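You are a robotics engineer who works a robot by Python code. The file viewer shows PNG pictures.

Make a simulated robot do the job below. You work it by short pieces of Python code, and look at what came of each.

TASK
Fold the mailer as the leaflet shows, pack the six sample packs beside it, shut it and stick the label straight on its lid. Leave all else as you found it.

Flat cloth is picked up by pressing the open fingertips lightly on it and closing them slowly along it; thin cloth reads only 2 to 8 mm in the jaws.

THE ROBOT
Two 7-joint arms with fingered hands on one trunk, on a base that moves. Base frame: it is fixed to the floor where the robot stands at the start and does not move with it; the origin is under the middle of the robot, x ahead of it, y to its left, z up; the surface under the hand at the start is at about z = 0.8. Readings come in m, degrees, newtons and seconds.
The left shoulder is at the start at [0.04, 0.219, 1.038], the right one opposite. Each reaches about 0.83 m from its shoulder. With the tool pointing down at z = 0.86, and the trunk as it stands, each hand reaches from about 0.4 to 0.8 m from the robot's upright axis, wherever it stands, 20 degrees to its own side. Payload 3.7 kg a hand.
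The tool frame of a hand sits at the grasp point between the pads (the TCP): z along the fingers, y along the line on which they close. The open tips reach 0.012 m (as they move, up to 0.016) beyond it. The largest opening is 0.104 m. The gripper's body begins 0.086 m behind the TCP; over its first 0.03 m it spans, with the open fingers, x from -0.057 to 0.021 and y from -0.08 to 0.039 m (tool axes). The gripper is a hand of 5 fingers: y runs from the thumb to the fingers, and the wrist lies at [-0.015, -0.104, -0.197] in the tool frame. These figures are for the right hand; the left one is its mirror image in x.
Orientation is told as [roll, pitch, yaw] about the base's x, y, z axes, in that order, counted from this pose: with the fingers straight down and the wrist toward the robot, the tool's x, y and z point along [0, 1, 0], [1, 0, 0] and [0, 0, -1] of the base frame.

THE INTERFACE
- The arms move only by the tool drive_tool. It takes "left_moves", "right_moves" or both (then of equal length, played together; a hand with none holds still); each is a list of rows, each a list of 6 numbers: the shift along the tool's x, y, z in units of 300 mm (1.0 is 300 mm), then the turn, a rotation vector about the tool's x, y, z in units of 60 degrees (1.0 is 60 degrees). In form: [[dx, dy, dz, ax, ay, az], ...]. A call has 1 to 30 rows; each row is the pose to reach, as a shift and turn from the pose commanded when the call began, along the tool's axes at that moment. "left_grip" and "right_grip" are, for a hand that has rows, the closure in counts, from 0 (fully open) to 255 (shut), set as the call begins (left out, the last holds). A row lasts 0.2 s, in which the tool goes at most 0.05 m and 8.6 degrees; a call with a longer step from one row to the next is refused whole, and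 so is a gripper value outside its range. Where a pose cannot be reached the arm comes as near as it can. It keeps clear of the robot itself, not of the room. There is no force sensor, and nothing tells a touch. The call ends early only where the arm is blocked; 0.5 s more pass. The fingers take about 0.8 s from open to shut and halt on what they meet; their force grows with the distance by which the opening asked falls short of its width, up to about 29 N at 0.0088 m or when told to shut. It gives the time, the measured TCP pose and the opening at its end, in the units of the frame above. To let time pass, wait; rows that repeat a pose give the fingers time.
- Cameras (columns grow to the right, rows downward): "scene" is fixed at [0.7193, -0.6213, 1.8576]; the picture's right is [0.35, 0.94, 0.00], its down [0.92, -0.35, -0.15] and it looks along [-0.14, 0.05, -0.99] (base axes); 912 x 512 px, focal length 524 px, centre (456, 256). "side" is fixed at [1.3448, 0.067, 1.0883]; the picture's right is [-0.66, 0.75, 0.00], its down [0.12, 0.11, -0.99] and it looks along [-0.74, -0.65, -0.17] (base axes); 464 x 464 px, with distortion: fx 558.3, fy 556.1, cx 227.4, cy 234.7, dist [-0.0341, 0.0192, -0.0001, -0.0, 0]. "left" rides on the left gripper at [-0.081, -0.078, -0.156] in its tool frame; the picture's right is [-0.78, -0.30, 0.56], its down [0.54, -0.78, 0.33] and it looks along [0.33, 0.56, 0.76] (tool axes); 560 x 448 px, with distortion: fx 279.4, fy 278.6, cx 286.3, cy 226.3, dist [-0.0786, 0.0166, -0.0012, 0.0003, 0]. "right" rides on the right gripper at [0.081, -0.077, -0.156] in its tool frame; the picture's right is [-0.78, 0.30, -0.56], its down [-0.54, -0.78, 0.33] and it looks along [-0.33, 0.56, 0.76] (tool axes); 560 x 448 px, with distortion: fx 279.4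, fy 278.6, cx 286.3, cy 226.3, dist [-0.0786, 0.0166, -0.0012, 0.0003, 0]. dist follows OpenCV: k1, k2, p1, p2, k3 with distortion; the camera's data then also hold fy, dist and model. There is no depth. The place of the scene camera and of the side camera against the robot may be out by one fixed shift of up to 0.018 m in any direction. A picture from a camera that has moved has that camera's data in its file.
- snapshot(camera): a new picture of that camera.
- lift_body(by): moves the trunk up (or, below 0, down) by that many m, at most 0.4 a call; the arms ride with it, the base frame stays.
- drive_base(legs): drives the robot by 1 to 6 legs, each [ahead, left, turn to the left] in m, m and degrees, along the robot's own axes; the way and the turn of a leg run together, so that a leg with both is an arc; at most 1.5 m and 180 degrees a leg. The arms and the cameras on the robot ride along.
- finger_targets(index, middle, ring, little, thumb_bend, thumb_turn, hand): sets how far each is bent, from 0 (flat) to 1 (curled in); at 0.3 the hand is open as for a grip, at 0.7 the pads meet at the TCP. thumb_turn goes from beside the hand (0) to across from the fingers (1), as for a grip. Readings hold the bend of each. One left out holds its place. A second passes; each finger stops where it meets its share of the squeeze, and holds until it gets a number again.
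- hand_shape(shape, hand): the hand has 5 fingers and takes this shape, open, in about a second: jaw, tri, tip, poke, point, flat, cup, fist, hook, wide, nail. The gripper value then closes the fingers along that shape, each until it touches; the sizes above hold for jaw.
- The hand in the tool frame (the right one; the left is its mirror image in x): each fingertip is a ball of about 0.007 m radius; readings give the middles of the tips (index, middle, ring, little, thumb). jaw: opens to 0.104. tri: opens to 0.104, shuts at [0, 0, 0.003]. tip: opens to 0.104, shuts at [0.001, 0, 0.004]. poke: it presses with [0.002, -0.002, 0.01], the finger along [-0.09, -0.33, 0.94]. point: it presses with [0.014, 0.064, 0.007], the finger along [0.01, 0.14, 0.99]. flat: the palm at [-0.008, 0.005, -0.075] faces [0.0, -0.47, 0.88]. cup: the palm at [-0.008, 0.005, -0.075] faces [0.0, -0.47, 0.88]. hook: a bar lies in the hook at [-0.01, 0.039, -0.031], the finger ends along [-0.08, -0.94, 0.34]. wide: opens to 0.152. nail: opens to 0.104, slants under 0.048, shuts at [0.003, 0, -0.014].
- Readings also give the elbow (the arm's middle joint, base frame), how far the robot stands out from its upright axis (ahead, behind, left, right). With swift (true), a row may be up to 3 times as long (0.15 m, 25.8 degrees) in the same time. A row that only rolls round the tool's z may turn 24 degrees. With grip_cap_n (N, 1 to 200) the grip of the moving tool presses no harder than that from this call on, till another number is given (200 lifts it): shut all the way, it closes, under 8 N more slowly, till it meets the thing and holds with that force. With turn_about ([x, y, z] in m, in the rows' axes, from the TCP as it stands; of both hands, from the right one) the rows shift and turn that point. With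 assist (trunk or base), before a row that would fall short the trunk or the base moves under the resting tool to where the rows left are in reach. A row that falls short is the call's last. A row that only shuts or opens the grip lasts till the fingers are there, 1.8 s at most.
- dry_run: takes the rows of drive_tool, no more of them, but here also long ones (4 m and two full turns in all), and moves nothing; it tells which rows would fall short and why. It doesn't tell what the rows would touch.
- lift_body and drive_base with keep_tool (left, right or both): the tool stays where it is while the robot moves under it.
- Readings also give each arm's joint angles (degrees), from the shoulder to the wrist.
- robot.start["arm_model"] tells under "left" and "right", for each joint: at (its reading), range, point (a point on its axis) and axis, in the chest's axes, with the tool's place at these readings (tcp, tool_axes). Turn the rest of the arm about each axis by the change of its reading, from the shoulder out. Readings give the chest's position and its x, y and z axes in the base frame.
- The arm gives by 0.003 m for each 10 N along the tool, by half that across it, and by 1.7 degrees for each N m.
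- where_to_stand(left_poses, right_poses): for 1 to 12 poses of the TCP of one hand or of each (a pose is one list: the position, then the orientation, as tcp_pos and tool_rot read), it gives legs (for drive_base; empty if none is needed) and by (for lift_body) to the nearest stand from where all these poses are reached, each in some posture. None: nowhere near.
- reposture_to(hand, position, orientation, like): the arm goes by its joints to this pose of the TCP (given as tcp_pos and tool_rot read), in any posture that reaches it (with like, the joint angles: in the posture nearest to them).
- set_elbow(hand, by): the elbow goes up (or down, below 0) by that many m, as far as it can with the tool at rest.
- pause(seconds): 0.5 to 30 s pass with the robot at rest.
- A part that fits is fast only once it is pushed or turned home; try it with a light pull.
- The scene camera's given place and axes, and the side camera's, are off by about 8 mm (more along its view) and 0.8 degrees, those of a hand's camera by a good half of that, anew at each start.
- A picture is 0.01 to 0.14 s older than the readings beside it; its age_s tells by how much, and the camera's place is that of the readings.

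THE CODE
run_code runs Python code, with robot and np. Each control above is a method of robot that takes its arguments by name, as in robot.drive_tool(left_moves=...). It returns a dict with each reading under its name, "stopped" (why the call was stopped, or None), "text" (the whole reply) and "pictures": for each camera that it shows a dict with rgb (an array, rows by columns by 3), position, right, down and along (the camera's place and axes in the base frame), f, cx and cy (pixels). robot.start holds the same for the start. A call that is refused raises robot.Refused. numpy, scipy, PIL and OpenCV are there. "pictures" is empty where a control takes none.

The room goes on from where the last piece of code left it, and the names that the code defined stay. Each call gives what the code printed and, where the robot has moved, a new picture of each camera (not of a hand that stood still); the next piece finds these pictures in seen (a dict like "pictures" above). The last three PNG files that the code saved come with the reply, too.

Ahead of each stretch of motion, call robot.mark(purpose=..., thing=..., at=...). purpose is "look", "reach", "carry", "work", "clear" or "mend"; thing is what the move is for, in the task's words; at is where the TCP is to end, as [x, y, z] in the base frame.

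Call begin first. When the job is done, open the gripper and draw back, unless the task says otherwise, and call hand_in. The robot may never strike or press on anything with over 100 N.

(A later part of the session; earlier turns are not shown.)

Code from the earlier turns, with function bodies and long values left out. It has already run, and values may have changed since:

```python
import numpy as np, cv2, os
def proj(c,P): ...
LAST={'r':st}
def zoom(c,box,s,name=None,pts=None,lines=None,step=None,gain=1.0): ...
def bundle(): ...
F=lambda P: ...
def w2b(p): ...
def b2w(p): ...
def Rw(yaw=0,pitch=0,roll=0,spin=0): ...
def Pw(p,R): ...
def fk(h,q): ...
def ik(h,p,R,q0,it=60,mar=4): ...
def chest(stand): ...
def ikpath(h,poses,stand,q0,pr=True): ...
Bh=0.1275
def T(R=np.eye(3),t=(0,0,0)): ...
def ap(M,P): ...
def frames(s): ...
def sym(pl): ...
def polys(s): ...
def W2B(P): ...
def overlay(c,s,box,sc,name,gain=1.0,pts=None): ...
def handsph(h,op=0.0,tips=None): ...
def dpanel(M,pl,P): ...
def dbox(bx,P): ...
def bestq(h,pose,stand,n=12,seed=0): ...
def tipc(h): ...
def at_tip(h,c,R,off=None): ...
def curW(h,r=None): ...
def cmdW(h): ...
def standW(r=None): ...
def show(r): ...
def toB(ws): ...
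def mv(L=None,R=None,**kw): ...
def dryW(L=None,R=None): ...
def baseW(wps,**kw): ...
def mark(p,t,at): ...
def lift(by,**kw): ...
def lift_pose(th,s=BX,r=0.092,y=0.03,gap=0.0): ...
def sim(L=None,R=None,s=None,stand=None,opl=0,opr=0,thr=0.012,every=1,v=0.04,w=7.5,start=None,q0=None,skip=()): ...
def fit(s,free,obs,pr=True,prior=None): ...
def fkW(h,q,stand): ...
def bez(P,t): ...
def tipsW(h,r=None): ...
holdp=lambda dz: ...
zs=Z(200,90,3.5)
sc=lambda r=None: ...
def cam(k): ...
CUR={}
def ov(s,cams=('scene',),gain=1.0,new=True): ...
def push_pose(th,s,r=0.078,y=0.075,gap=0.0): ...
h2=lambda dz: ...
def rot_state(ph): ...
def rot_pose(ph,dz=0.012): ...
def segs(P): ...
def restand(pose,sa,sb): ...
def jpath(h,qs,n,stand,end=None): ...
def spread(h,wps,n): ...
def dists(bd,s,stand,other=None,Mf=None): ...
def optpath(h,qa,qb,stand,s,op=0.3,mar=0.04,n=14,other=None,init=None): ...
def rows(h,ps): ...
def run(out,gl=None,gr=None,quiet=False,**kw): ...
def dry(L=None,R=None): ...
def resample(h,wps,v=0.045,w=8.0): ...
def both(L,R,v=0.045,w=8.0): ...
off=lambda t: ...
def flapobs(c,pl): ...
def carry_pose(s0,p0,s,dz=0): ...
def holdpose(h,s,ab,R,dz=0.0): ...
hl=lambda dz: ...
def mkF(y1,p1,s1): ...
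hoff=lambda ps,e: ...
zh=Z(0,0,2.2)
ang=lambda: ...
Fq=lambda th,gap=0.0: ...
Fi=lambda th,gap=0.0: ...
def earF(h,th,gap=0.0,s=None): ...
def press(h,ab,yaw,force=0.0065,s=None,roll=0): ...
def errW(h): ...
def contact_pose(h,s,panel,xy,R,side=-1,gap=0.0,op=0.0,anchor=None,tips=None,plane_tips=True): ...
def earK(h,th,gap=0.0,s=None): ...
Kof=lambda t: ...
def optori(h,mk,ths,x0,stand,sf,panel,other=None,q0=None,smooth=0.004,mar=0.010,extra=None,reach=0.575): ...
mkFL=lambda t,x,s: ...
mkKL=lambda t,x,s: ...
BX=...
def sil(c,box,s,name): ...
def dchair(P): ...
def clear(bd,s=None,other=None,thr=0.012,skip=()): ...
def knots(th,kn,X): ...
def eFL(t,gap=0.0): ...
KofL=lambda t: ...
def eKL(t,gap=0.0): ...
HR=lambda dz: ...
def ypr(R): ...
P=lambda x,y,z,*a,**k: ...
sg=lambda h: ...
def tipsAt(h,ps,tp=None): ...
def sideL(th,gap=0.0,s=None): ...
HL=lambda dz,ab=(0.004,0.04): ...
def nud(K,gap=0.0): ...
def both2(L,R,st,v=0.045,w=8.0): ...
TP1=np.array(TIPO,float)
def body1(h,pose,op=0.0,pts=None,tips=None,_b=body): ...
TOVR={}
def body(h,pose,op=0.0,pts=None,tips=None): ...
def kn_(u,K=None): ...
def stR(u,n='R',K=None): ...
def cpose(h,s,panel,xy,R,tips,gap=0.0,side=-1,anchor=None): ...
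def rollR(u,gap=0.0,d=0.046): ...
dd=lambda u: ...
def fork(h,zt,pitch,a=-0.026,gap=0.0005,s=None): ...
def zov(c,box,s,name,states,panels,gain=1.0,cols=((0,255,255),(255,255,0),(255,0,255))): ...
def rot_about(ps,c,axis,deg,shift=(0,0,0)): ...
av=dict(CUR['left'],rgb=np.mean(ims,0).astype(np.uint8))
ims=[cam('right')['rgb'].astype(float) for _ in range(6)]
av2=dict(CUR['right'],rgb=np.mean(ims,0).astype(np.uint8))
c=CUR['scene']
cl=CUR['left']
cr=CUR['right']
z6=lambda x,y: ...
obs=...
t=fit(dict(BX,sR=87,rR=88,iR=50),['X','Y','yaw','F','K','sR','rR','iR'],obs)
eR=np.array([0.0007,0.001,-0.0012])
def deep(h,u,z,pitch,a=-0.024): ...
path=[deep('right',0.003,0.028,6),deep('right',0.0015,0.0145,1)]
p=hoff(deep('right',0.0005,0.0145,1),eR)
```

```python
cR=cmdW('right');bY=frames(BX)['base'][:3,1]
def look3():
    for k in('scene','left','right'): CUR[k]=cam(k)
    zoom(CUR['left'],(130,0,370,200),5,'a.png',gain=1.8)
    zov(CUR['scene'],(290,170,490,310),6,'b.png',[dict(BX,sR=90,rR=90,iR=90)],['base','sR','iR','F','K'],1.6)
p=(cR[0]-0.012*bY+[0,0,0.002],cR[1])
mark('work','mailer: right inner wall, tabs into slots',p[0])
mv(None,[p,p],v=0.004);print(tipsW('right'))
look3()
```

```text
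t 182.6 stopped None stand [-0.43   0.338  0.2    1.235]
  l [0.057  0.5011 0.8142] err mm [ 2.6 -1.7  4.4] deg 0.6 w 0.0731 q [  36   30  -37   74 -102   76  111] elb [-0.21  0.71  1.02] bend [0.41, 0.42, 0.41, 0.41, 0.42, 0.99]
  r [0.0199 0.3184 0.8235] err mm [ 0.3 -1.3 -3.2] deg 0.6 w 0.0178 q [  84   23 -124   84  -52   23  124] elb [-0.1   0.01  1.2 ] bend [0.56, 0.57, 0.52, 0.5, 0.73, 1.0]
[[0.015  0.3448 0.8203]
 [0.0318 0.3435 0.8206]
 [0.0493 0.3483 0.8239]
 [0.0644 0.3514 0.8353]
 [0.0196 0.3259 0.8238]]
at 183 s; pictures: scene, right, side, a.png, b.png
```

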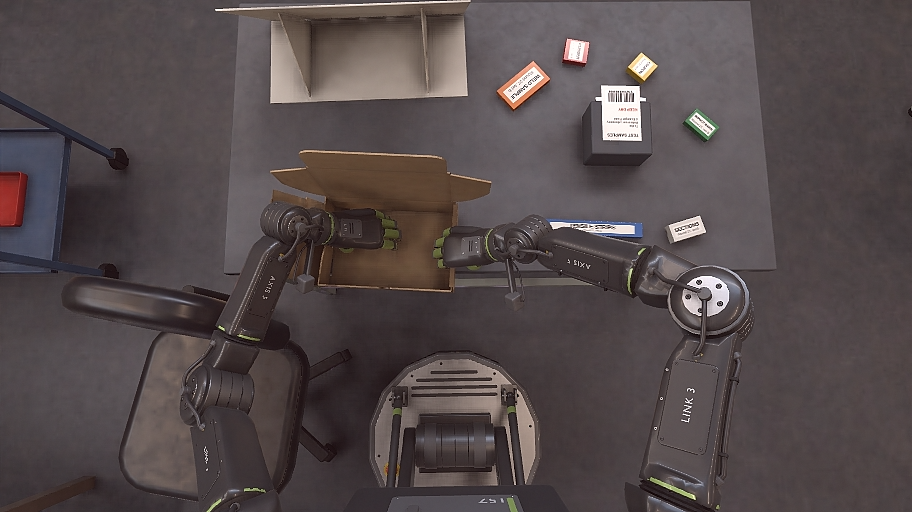

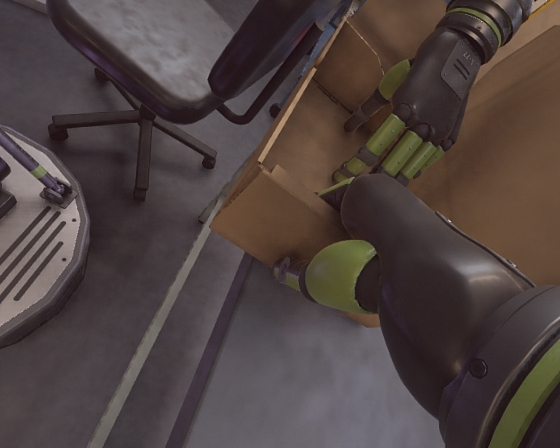

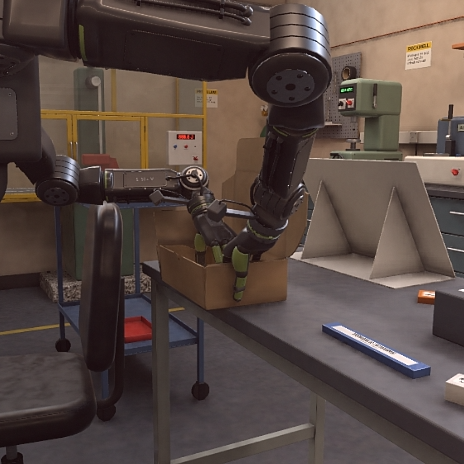

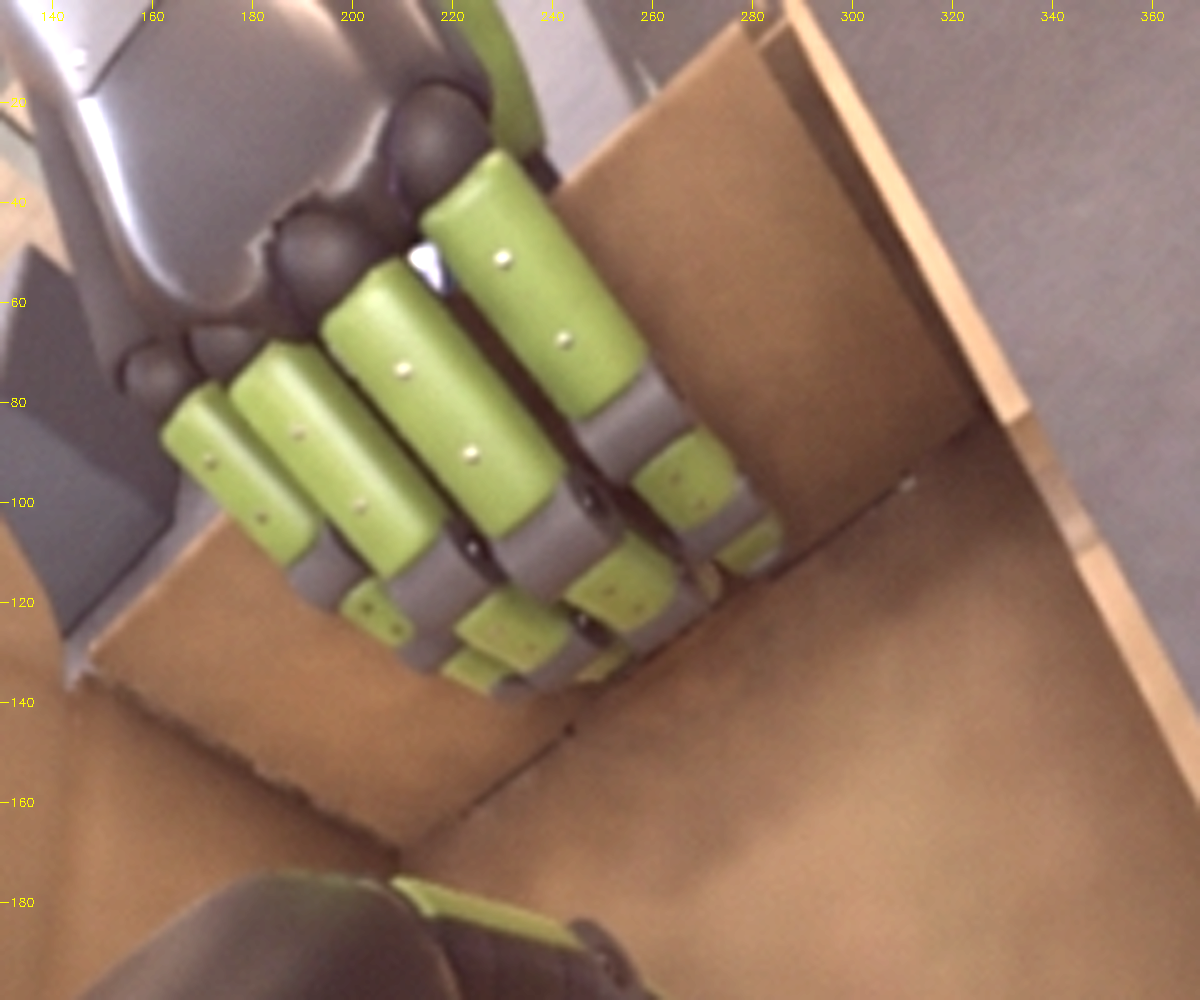

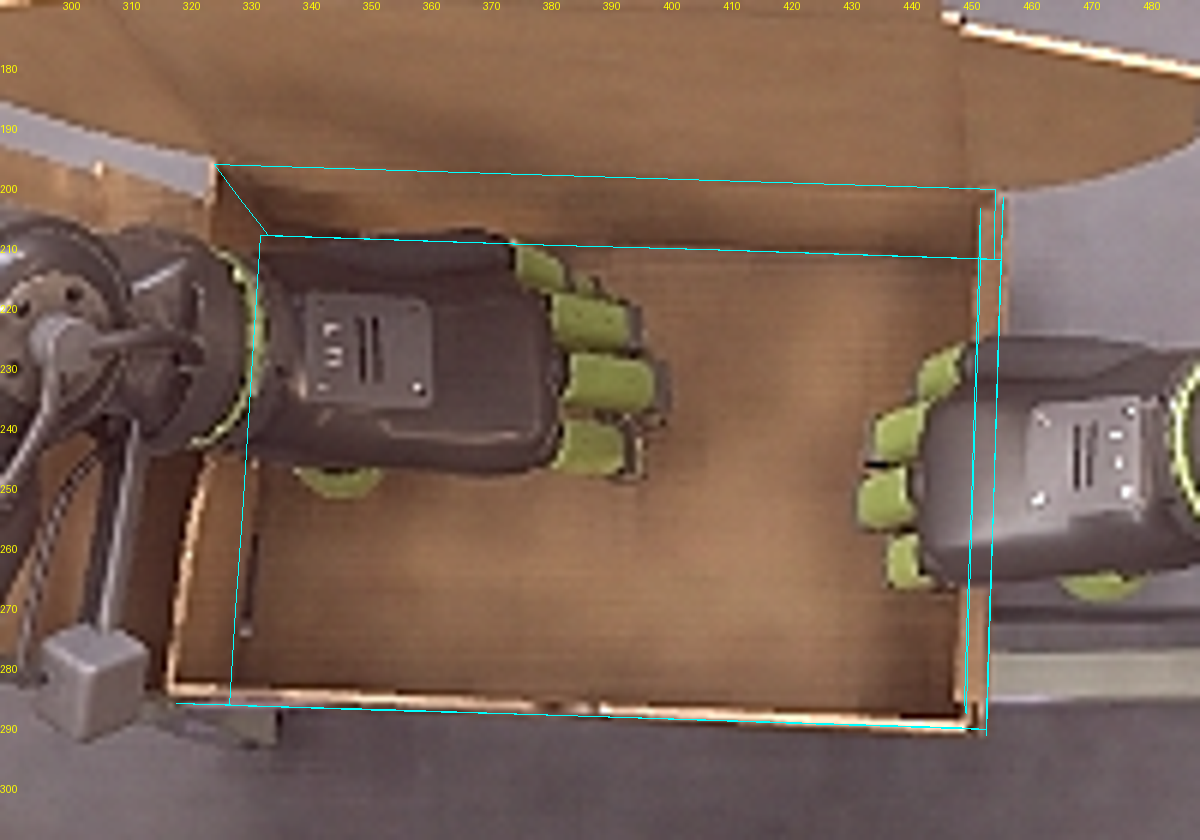

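```python
BX.update(Y=0.4605,X=0.0515,sR=90,rR=90,iR=90,eFR=90,eKR=90,F=86,K=86.5)
B0=dict(BX);B1=dict(BX,X=0.135,Y=0.352,yaw=360.0)
def carry(ps,s0,s1):
    T_=frames(s1)['base']@np.linalg.inv(frames(s0)['base']);return (T_[:3,:3]@ps[0]+T_[:3,3],T_[:3,:3]@ps[1])
def lerpS(s0,s1,u): return {k:s0[k]+(s1[k]-s0[k])*u for k in s0}
cR=cmdW('right');cR=(cR[0]+[0,0,-0.002],cR[1]);cL=cmdW('left')
KL=np.array([# s r i  y  yaw pitch roll
 [62,0,0,0.024,-88,40,0],[68,10,9,0.024,-88,38,0],[80,16,14,0.024,-88,34,0],
 [90,24,18,0.024,-88,28,0],[90,40,30,0.024,-88,20,0],[90,55,38,0.022,-88,14,0],[90,70,42,0.022,-88,10,0]],float)
def rollL(u,gap=0.0,d=0.044,s=None,tips=None):
    k=kn_(u,KL);s=dict(s or BX,sL=k[0],rL=k[1],iL=k[2]);tp=TP1 if tips is None else tips
    return cpose('left',s,'iL',(d,k[3]),Rw(yaw=s['yaw']+k[4],pitch=k[5],roll=k[6]),tp,gap=gap)
l0=rollL(0,0.012,s=B1);print(l0[0],tipsAt('left',l0,TP1).round(3))
n=7
Lw=[(cL[0]+[0,0,0.04],cL[1]),(cL[0]+[0,-0.003,0.085],cL[1]),(cL[0]+[0,-0.003,0.13],cL[1])]
Rw_=[cR]*3+[carry(cR,B0,lerpS(B0,B1,u)) for u in(0.06,0.2,0.4,0.6,0.8,0.94,1.0)]+[carry(cR,B0,B1)]*2
Lw+=[P(0.056,0.505,0.968,-86,7),P(0.06,0.52,0.975,-86,12),P(0.068,0.545,0.975,-86,17),P(0.078,0.575,0.97,-87,22),P(0.09,0.605,0.955,-87,27),P(0.10,0.62,0.93,-88,32),P(0.106,0.625,0.905,-88,36),(l0[0]+[0,0.022,0.008],Rw(-88,39)),(l0[0]+[0,0.008,0],l0[1])]
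us=[0,0,0,0.06,0.2,0.4,0.6,0.8,0.94,1,1,1]
q=sim(Lw,Rw_,lambda u:lerpS(B0,B1,us[int(round(u*11))]),opl=0.73,opr=0.2,v=0.05,w=8.5,skip=('iR','sR','eFR','eKR','rR'),thr=0.015)
TOVR['left']=TP1
q=sim([rollL(u,s=B1) for u in range(7)],None,None,start={'left':Lw[-1],'right':Rw_[-1]},q0=q,every=2);TOVR.clear()
print(dryW(Lw,Rw_))
```

```text
[0.1068 0.6063 0.8741] [[0.102 0.559 0.91 ]
 [0.12  0.559 0.909]
 [0.136 0.561 0.913]
 [0.151 0.576 0.925]
 [0.107 0.611 0.867]]
0 l [0.054 0.503 0.85 ] [  38   32  -38   80 -101   78  116]  | r [0.02  0.32  0.825] [  83   24 -122   84  -55   24  125] table/tip:8 base/tip:6
1 l [0.054 0.5   0.895] [ 42  34 -38  84 -99  82 122]  | r [0.02  0.32  0.825] [  82   25 -121   84  -58   25  127] table/tip:8 base/tip:6
2 l [0.054 0.5   0.94 ] [ 46  36 -38  88 -96  85 127]  | r [0.02  0.32  0.825] [  81   25 -119   84  -60   25  128] table/tip:8 base/tip:6
3 l [0.056 0.505 0.968] [ 46  38 -35  88 -89  84 125]  | r [0.025 0.313 0.825] [  80   26 -116   83  -61   28  127] table/tip:8 base/tip:6
4 l [0.06  0.52  0.975] [ 45  40 -33  85 -84  83 120]  | r [0.038 0.298 0.825] [  78   28 -113   80  -60   32  122] table/tip:8 base/tip:6
5 l [0.068 0.545 0.975] [ 44  41 -31  79 -78  84 113]  | r [0.056 0.276 0.825] [  75   29 -108   75  -58   37  116] table/tip:8 base/tip:6
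6 l [0.078 0.575 0.97 ] [ 46  42 -31  69 -71  87 103] iL/tip:8 | r [0.074 0.254 0.825] [  74   30 -105   70  -56   42  110] table/tip:8 base/tip:6
7 l [0.09  0.605 0.955] [ 48  41 -32  55 -66  91  92]  | r [0.092 0.232 0.825] [  72   30 -102   63  -54   48  104] table/tip:8 base/tip:6
8 l [0.1  0.62 0.93] [ 54  37 -37  36 -62  96  79] iL/tip:8 | r [0.104 0.216 0.825] [ 71  29 -99  58 -53  51 100] table/tip:8 base/tip:6
9 l [0.106 0.625 0.905] [ 63  29 -58   8 -45 103  63] ERR0.004  | r [0.11  0.21  0.825] [ 71  29 -98  56 -53  53  98] table/tip:8 base/tip:6
10 l [0.107 0.628 0.882] [ 61  29 -66   8 -35 101  60] ERR0.016  CHAIR/cam:49 | r [0.11  0.21  0.825] [ 71  29 -98  56 -54  53  98] table/tip:8 base/tip:6
11 l [0.107 0.614 0.874] [ 60  28 -71   8 -29 100  59] ERR0.015  CHAIR/cam:49 | r [0.11  0.21  0.825] [ 70  29 -97  56 -54  54  99] table/tip:8 base/tip:6
0 l [0.107 0.596 0.88 ] [ 61  26 -76   8 -25 100  60] ERR0.009  CHAIR/cam:57
2 l [0.107 0.536 0.904] [ 61  38 -77  43 -28  77  73] 
4 l [0.107 0.5   0.9  ] [ 65  39 -82  56 -37  65  84] 
6 l [0.108 0.487 0.883] [ 69  37 -87  60 -46  59  92] 
7 l [0.108 0.488 0.87 ] [ 69  36 -89  60 -49  58  95] 
DRY: left hand would fall short: row 10, 11, 12 (row 10: the arm is stretched; short by 0.01 m and 1.0 degrees; the last pose is in reach with the trunk moved by -0.1 m; with assist the robot looks for a place from which the rows are in reach)
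False
at 183 s; pictures: scene, side
```

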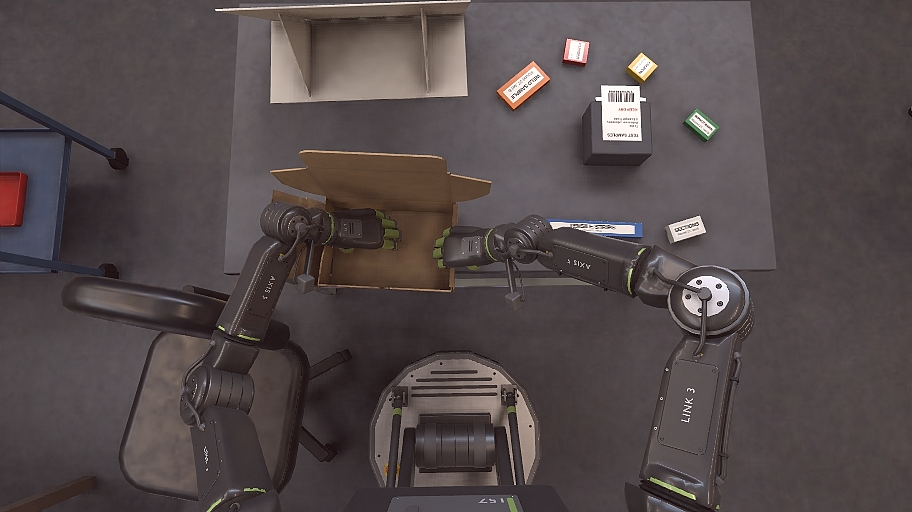

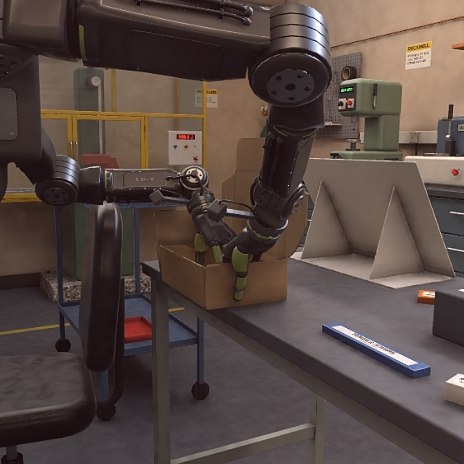

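```python
B1=dict(BX,X=0.12,Y=0.35,yaw=360.0)
KL=np.array([# s r i  y  yaw pitch roll
 [62,0,0,0.034,-70,31,0],[68,10,9,0.032,-75,31,0],[80,16,14,0.028,-82,30,0],
 [90,24,18,0.024,-87,26,0],[90,40,30,0.024,-88,20,0],[90,55,38,0.022,-88,14,0],[90,70,42,0.022,-88,10,0]],float)
l0=rollL(0,0.012,s=B1);print(l0[0],tipsAt('left',l0,TP1).round(3))
Lw=[(cL[0]+[0,0,0.04],cL[1]),(cL[0]+[0,-0.003,0.085],cL[1]),(cL[0]+[0,-0.003,0.13],cL[1])]
Rw_=[cR]*3+[carry(cR,B0,lerpS(B0,B1,u)) for u in(0.06,0.2,0.4,0.6,0.8,0.94,1.0)]+[carry(cR,B0,B1)]*2
Lw+=[P(0.056,0.505,0.972,-85,7),P(0.058,0.52,0.985,-83,11),P(0.062,0.545,0.987,-81,15),P(0.066,0.575,0.985,-78,19),P(0.07,0.605,0.97,-75,23),P(0.073,0.625,0.94,-72,27),P(0.074,0.630,0.912,-70,30),(l0[0]+[0,0.016,0.008],l0[1]),(l0[0]+[0,0.004,0],l0[1])]
q=sim(Lw,Rw_,lambda u:lerpS(B0,B1,us[int(round(u*11))]),opl=0.73,opr=0.2,v=0.05,w=8.5,skip=('iR','sR','eFR','eKR','rR','table','base'),thr=0.015)
TOVR['left']=TP1
q=sim([rollL(u,s=B1) for u in range(7)],None,None,start={'left':Lw[-1],'right':Rw_[-1]},q0=q,every=2);TOVR.clear()
print(dryW(Lw,Rw_))
```

```text
[0.0657 0.6143 0.8773] [[0.078 0.563 0.905]
 [0.094 0.569 0.904]
 [0.11  0.576 0.908]
 [0.12  0.592 0.923]
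 [0.064 0.619 0.871]]
0 l [0.054 0.503 0.85 ] [  38   32  -38   80 -101   78  116]  | r [0.02  0.32  0.825] [  83   24 -122   84  -55   24  125] 
1 l [0.054 0.5   0.895] [ 42  34 -38  84 -99  82 122]  | r [0.02  0.32  0.825] [  82   25 -121   84  -58   25  127] 
2 l [0.054 0.5   0.94 ] [ 46  36 -38  88 -96  85 127]  | r [0.02  0.32  0.825] [  81   25 -119   84  -60   25  128] 
3 l [0.056 0.505 0.972] [ 46  38 -35  89 -90  84 127]  | r [0.024 0.313 0.825] [  80   26 -117   83  -61   28  127] 
4 l [0.058 0.52  0.985] [ 45  41 -32  89 -85  82 125]  | r [0.035 0.297 0.825] [  78   28 -113   81  -61   31  123] 
5 l [0.062 0.545 0.987] [ 42  44 -29  86 -81  81 121]  | r [0.05  0.275 0.825] [  76   30 -109   77  -59   36  117] 
6 l [0.066 0.575 0.985] [ 39  46 -26  83 -76  80 117]  | r [0.065 0.253 0.825] [  74   31 -105   73  -57   41  111] 
7 l [0.07  0.605 0.97 ] [ 35  48 -22  78 -72  78 110]  | r [0.08  0.23  0.825] [  72   32 -102   68  -55   46  106] 
8 l [0.073 0.625 0.94 ] [ 31  47 -19  73 -69  77 103]  | r [0.09  0.215 0.825] [  72   32 -100   64  -54   49  102] 
9 l [0.074 0.63  0.912] [ 28  45 -18  68 -67  75  97]  CHAIR/fore:36 | r [0.095 0.208 0.825] [ 71  32 -99  62 -54  51 101] 
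10 l [0.066 0.63  0.885] [ 25  44 -17  66 -66  75  92]  CHAIR/fore:14 | r [0.095 0.208 0.825] [ 71  32 -98  62 -55  51 101] 
11 l [0.066 0.618 0.877] [ 25  43 -18  67 -66  73  92]  CHAIR/fore:9 | r [0.095 0.208 0.825] [ 70  32 -98  62 -55  51 101] 
0 l [0.066 0.604 0.883] [ 24  43 -19  70 -67  71  95]  CHAIR/fore:15
2 l [0.077 0.556 0.904] [ 33  39 -25  68 -68  76  96]  CHAIR/fore:48
4 l [0.091 0.506 0.906] [ 43  33 -34  63 -72  79  97] 
6 l [0.093 0.485 0.883] [ 47  31 -43  66 -82  75 104] 
7 l [0.093 0.486 0.87 ] [ 47  31 -46  66 -85  74 106] 
DRY: every row is in reach
True
at 183 s; pictures: scene, side
```

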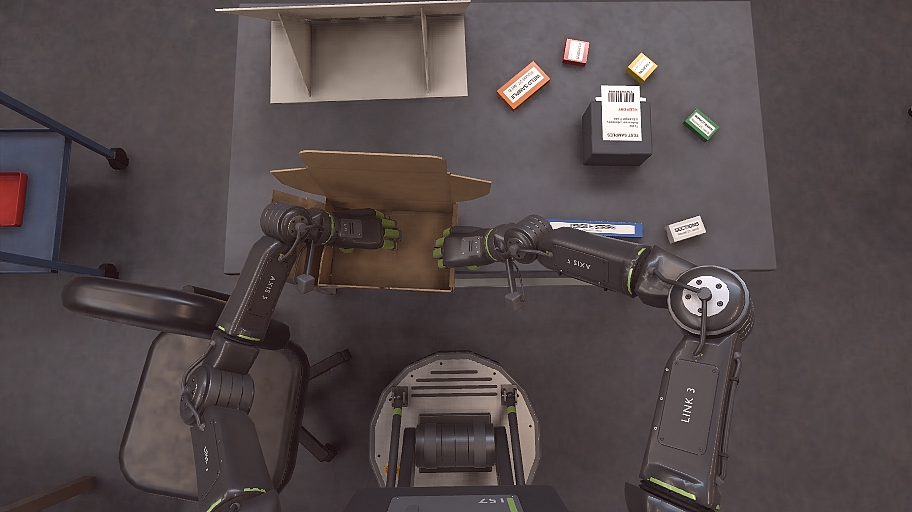

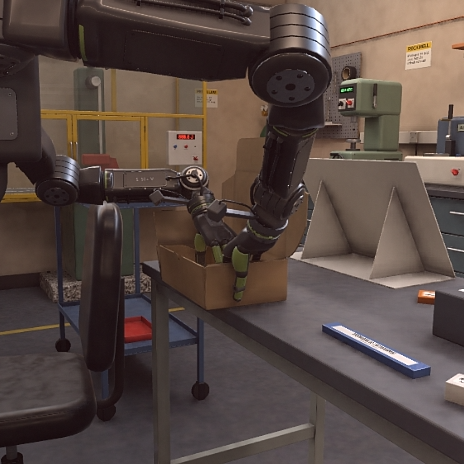

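```python
KL=np.array([# s r i  y  yaw pitch roll
 [62,0,0,0.028,-80,16,0],[68,10,9,0.028,-82,18,0],[80,16,14,0.026,-85,21,0],
 [90,24,18,0.024,-87,22,0],[90,40,30,0.024,-88,19,0],[90,55,38,0.022,-88,14,0],[90,70,42,0.022,-88,10,0]],float)
l0=rollL(0,0.012,d=0.048,s=B1);print(l0[0],tipsAt('left',l0,TP1).round(3))
Lw=[(cL[0]+[0,0,0.04],cL[1]),(cL[0]+[0,-0.003,0.085],cL[1]),(cL[0]+[0,-0.003,0.13],cL[1])]
Lw+=[P(0.056,0.505,0.972,-86,4),P(0.058,0.52,0.985,-85,6),P(0.063,0.545,0.987,-84,8),P(0.069,0.575,0.985,-83,10),P(0.075,0.605,0.975,-82,12),P(0.079,0.628,0.952,-81,14),P(0.081,0.636,0.925,-80,16),(l0[0]+[0,0.010,0.008],l0[1]),(l0[0]+[0,0.004,0],l0[1])]
q=sim(Lw,Rw_,lambda u:lerpS(B0,B1,us[int(round(u*11))]),opl=0.73,opr=0.2,v=0.05,w=8.5,skip=('iR','sR','eFR','eKR','rR','table','base'),thr=0.015)
TOVR['left']=TP1
q=sim([rollL(u,s=B1) for u in range(7)],None,None,start={'left':Lw[-1],'right':Rw_[-1]},q0=q,every=1);TOVR.clear()
```

```text
[0.0795 0.6229 0.896 ] [[0.084 0.565 0.909]
 [0.1   0.568 0.908]
 [0.117 0.571 0.913]
 [0.13  0.582 0.93 ]
 [0.078 0.63  0.891]]
0 l [0.054 0.503 0.85 ] [  38   32  -38   80 -101   78  116]  | r [0.02  0.32  0.825] [  83   24 -122   84  -55   24  125] 
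1 l [0.054 0.5   0.895] [ 42  34 -38  84 -99  82 122]  | r [0.02  0.32  0.825] [  82   25 -121   84  -58   25  127] 
2 l [0.054 0.5   0.94 ] [ 46  36 -38  88 -96  85 127]  | r [0.02  0.32  0.825] [  81   25 -119   84  -60   25  128] 
3 l [0.056 0.505 0.972] [ 48  38 -37  89 -91  85 128]  | r [0.024 0.313 0.825] [  80   26 -117   83  -61   28  127] 
4 l [0.058 0.52  0.985] [ 49  40 -36  88 -88  85 127]  | r [0.035 0.297 0.825] [  78   28 -113   81  -61   31  123] 
5 l [0.063 0.545 0.987] [ 48  43 -35  86 -84  84 123]  | r [0.05  0.275 0.825] [  76   30 -109   77  -59   36  117] 
6 l [0.069 0.575 0.985] [ 48  46 -34  81 -80  84 118]  | r [0.065 0.253 0.825] [  74   31 -105   73  -57   41  111] 
7 l [0.075 0.605 0.975] [ 47  47 -34  76 -77  84 111]  | r [0.08  0.23  0.825] [  72   32 -102   68  -55   46  106] 
8 l [0.079 0.628 0.952] [ 46  48 -34  70 -74  84 105]  | r [0.09  0.215 0.825] [  72   32 -100   64  -54   49  102] 
9 l [0.081 0.636 0.925] [ 44  47 -33  65 -73  82  99]  | r [0.095 0.208 0.825] [ 71  32 -99  62 -54  51 101] 
10 l [0.08  0.633 0.904] [ 42  46 -34  63 -73  81  97]  | r [0.095 0.208 0.825] [ 71  32 -98  62 -55  51 101] 
11 l [0.08  0.627 0.896] [ 42  45 -35  63 -73  80  97]  | r [0.095 0.208 0.825] [ 70  32 -98  62 -55  51 101] 
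0 l [0.08  0.61  0.898] [ 42  45 -36  66 -73  78  99] 
1 l [0.082 0.579 0.913] [ 43  43 -37  69 -72  77 101] 
2 l [0.087 0.54  0.916] [ 44  39 -38  67 -71  77 100] 
3 l [0.091 0.508 0.91 ] [ 45  35 -40  66 -72  76 100] 
4 l [0.092 0.491 0.896] [ 47  34 -43  65 -75  75 101] 
5 l [0.093 0.485 0.883] [ 48  33 -47  66 -79  73 104] 
6 l [0.093 0.486 0.87 ] [ 49  32 -49  66 -82  72 106]
at 183 s; pictures: none, as the robot has not moved
```

```python
print(dryW(Lw,Rw_))
mark('carry','mailer (slide it onto the table, clear of the chair)',Rw_[-1][0])
mv(Lw,Rw_,v=0.05,w=8.5)
BX.update(B1)
ov(BX,['scene','right','left'])
```

```text
DRY: every row is in reach
True
t 186.3 stopped None stand [-0.428  0.339  0.2    1.236]
  l [0.0812 0.6264 0.8939] err mm [ 1.7 -0.4 -2.1] deg 0.4 w 0.0736 q [ 38  40 -22  63 -83  86  97] elb [-0.23  0.76  1.05] bend [0.42, 0.41, 0.41, 0.41, 0.42, 0.99]
  r [0.0963 0.2079 0.8237] err mm [ 1.4  0.1 -1. ] deg 0.1 w 0.0111 q [  76   30 -110   62  -44   47   96] elb [-0.12 -0.02  1.16] bend [0.56, 0.58, 0.59, 0.58, 0.7, 1.0]
at 186 s; pictures: scene, right, left, side, a.png, b.png, c.png
```

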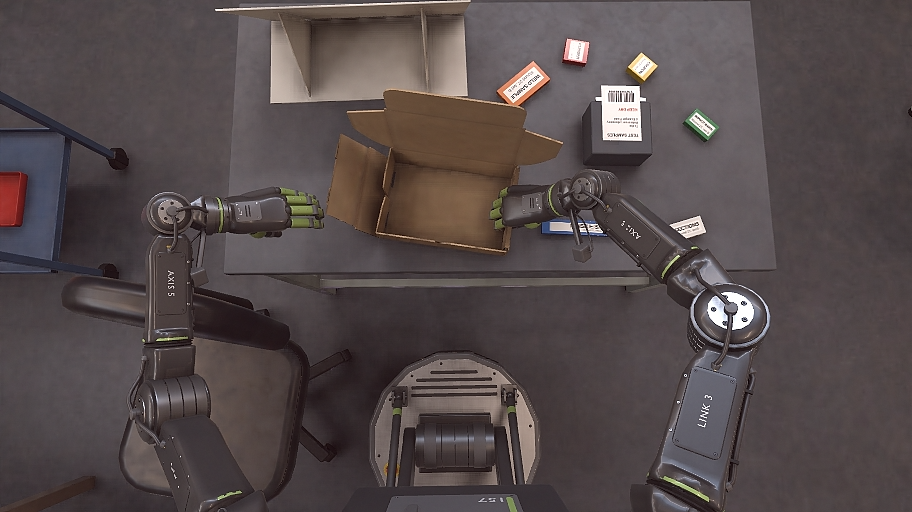

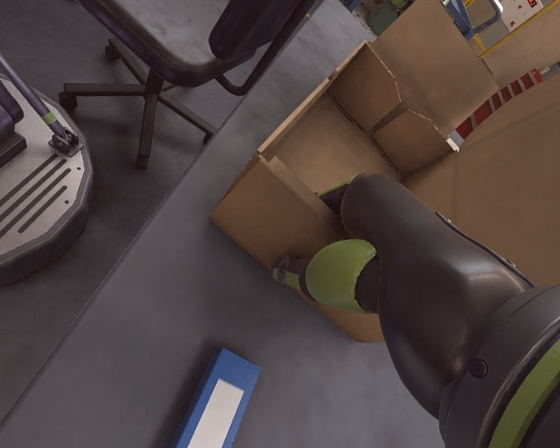

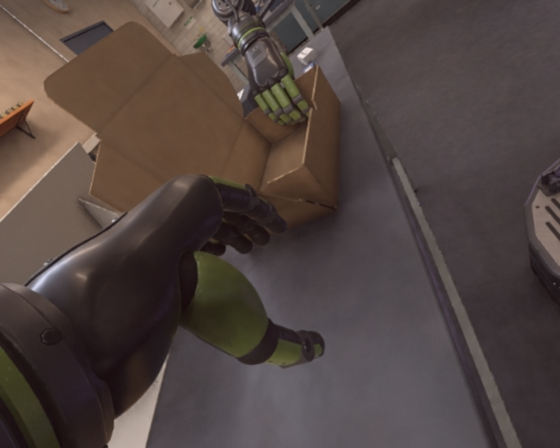

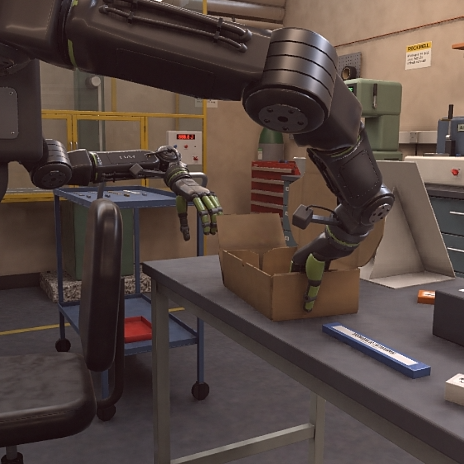

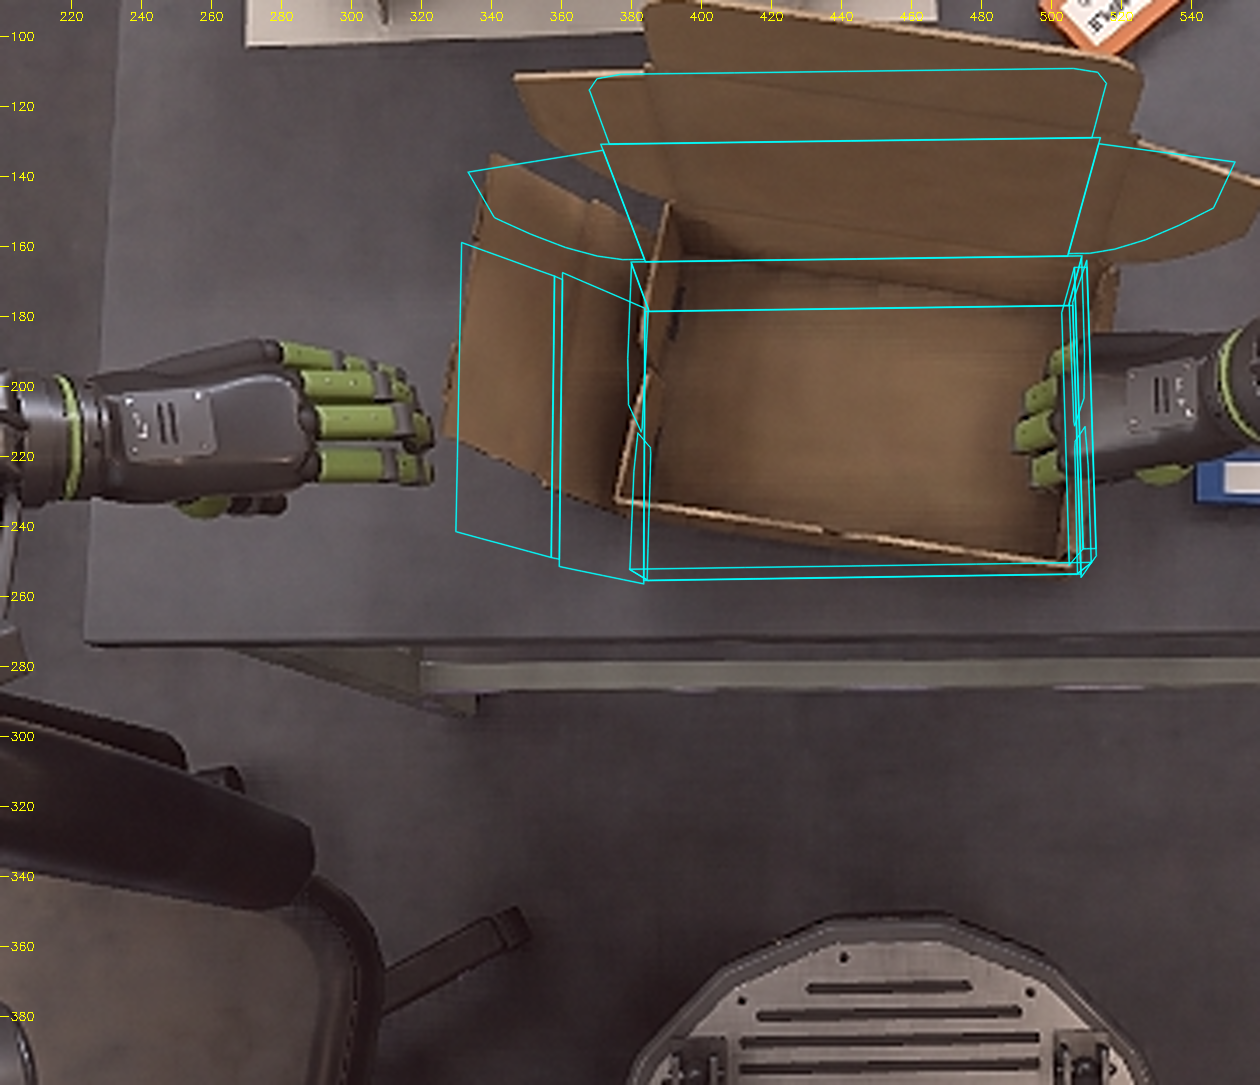

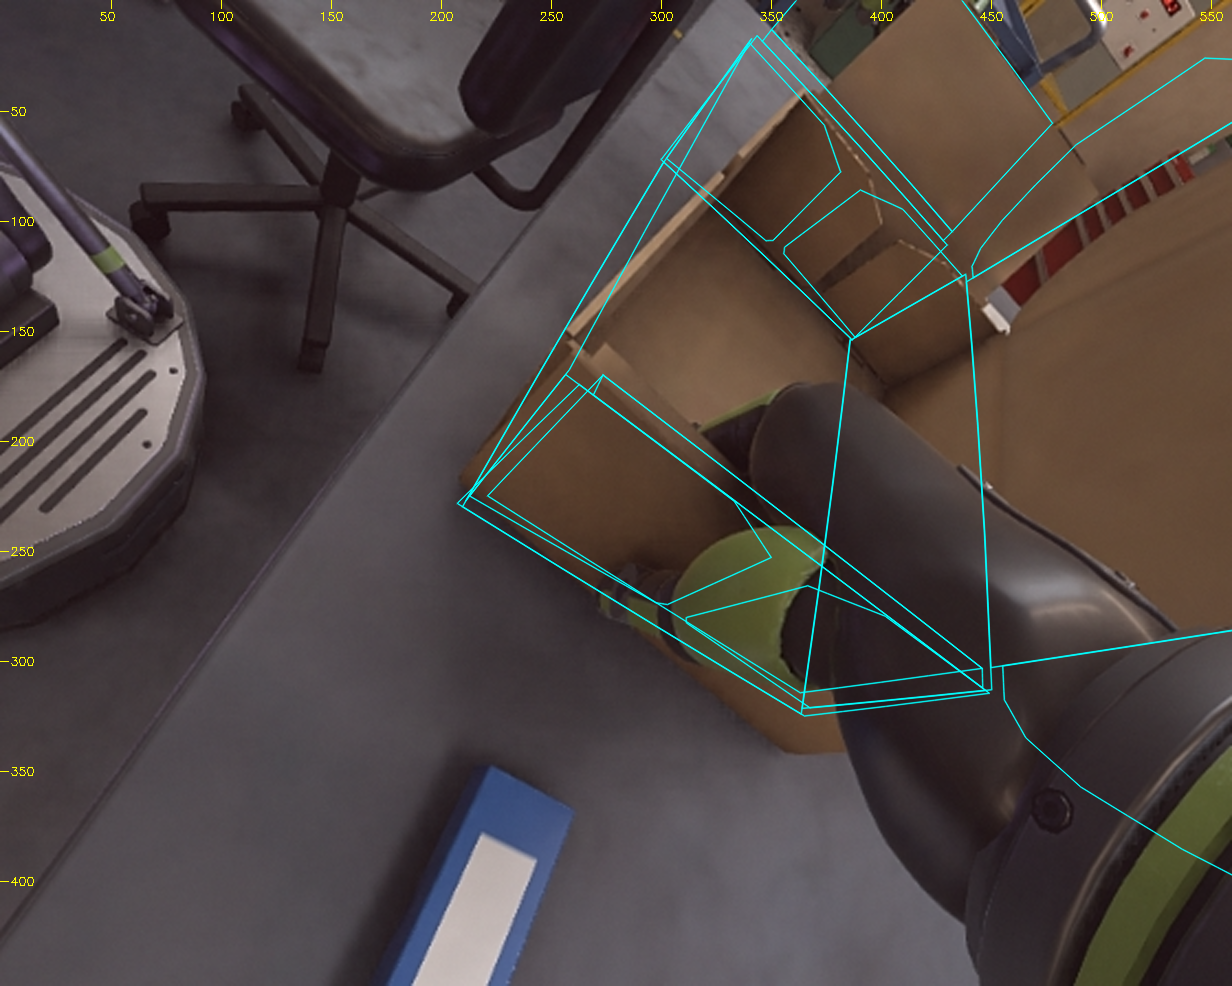

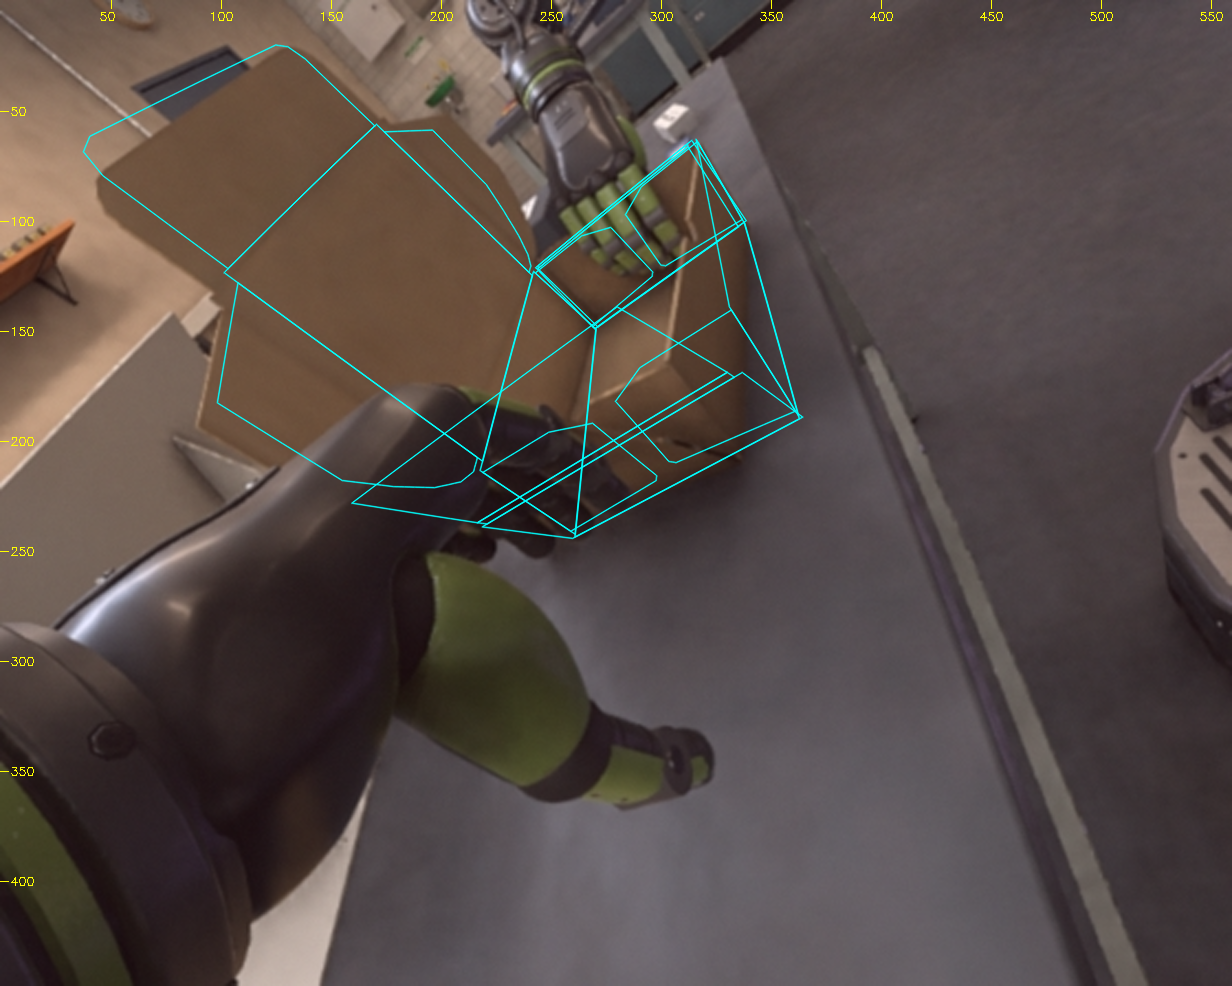

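```python
c=CUR['scene'];cl=CUR['left'];cr=CUR['right']
obs=[(c,'F',(0.078,-0.125),zs(618,499)),(c,'F',(0.078,0.125),zs(1072,565)),(c,'K',(0.078,0.125),zs(668,203)),(c,'dL',(0.069,-0.129),zs(515,77)),(c,'iL',(0.076,-0.076),zs(494,154)),(c,'iL',(0.076,0.076),zs(443,431)),
 (c,'sR',(0.0785,0.083),zs(1120,266)),(cr,'base',(-0.081,-0.1275),zh(460,478)),(cr,'F',(0.078,0.125),zh(569,334)),(cr,'F',(0.078,-0.125),zh(805,93)),(cl,'F',(0.078,-0.125),zh(668,362)),(cl,'base',(-0.081,0.1275),zh(742,460)),(cr,'sR',(0,0.083),zh(790,752))]
t=fit(dict(BX,yaw=351),['X','Y','z','yaw','F','K','lid','sL'],obs)
ov(t,['scene','side','right'],new=False)
print(tipsW('right'))
```

```text
{'X': 0.1361, 'Y': 0.3447, 'z': 0.8035, 'yaw': 350.5, 'F': 85.8, 'K': 87.7, 'lid': -1.2, 'sL': 60.1} res [0.8 1.2 0.2 0.7 0.4 0.9 1.5 1.7 0.3 0.3 1.7 0.9 2.2]
[[0.0903 0.2341 0.8206]
 [0.1075 0.2312 0.8214]
 [0.1238 0.2296 0.8249]
 [0.1387 0.2334 0.8364]
 [0.0958 0.2132 0.8228]]
at 186 s; pictures: a.png, b.png, c.png
```

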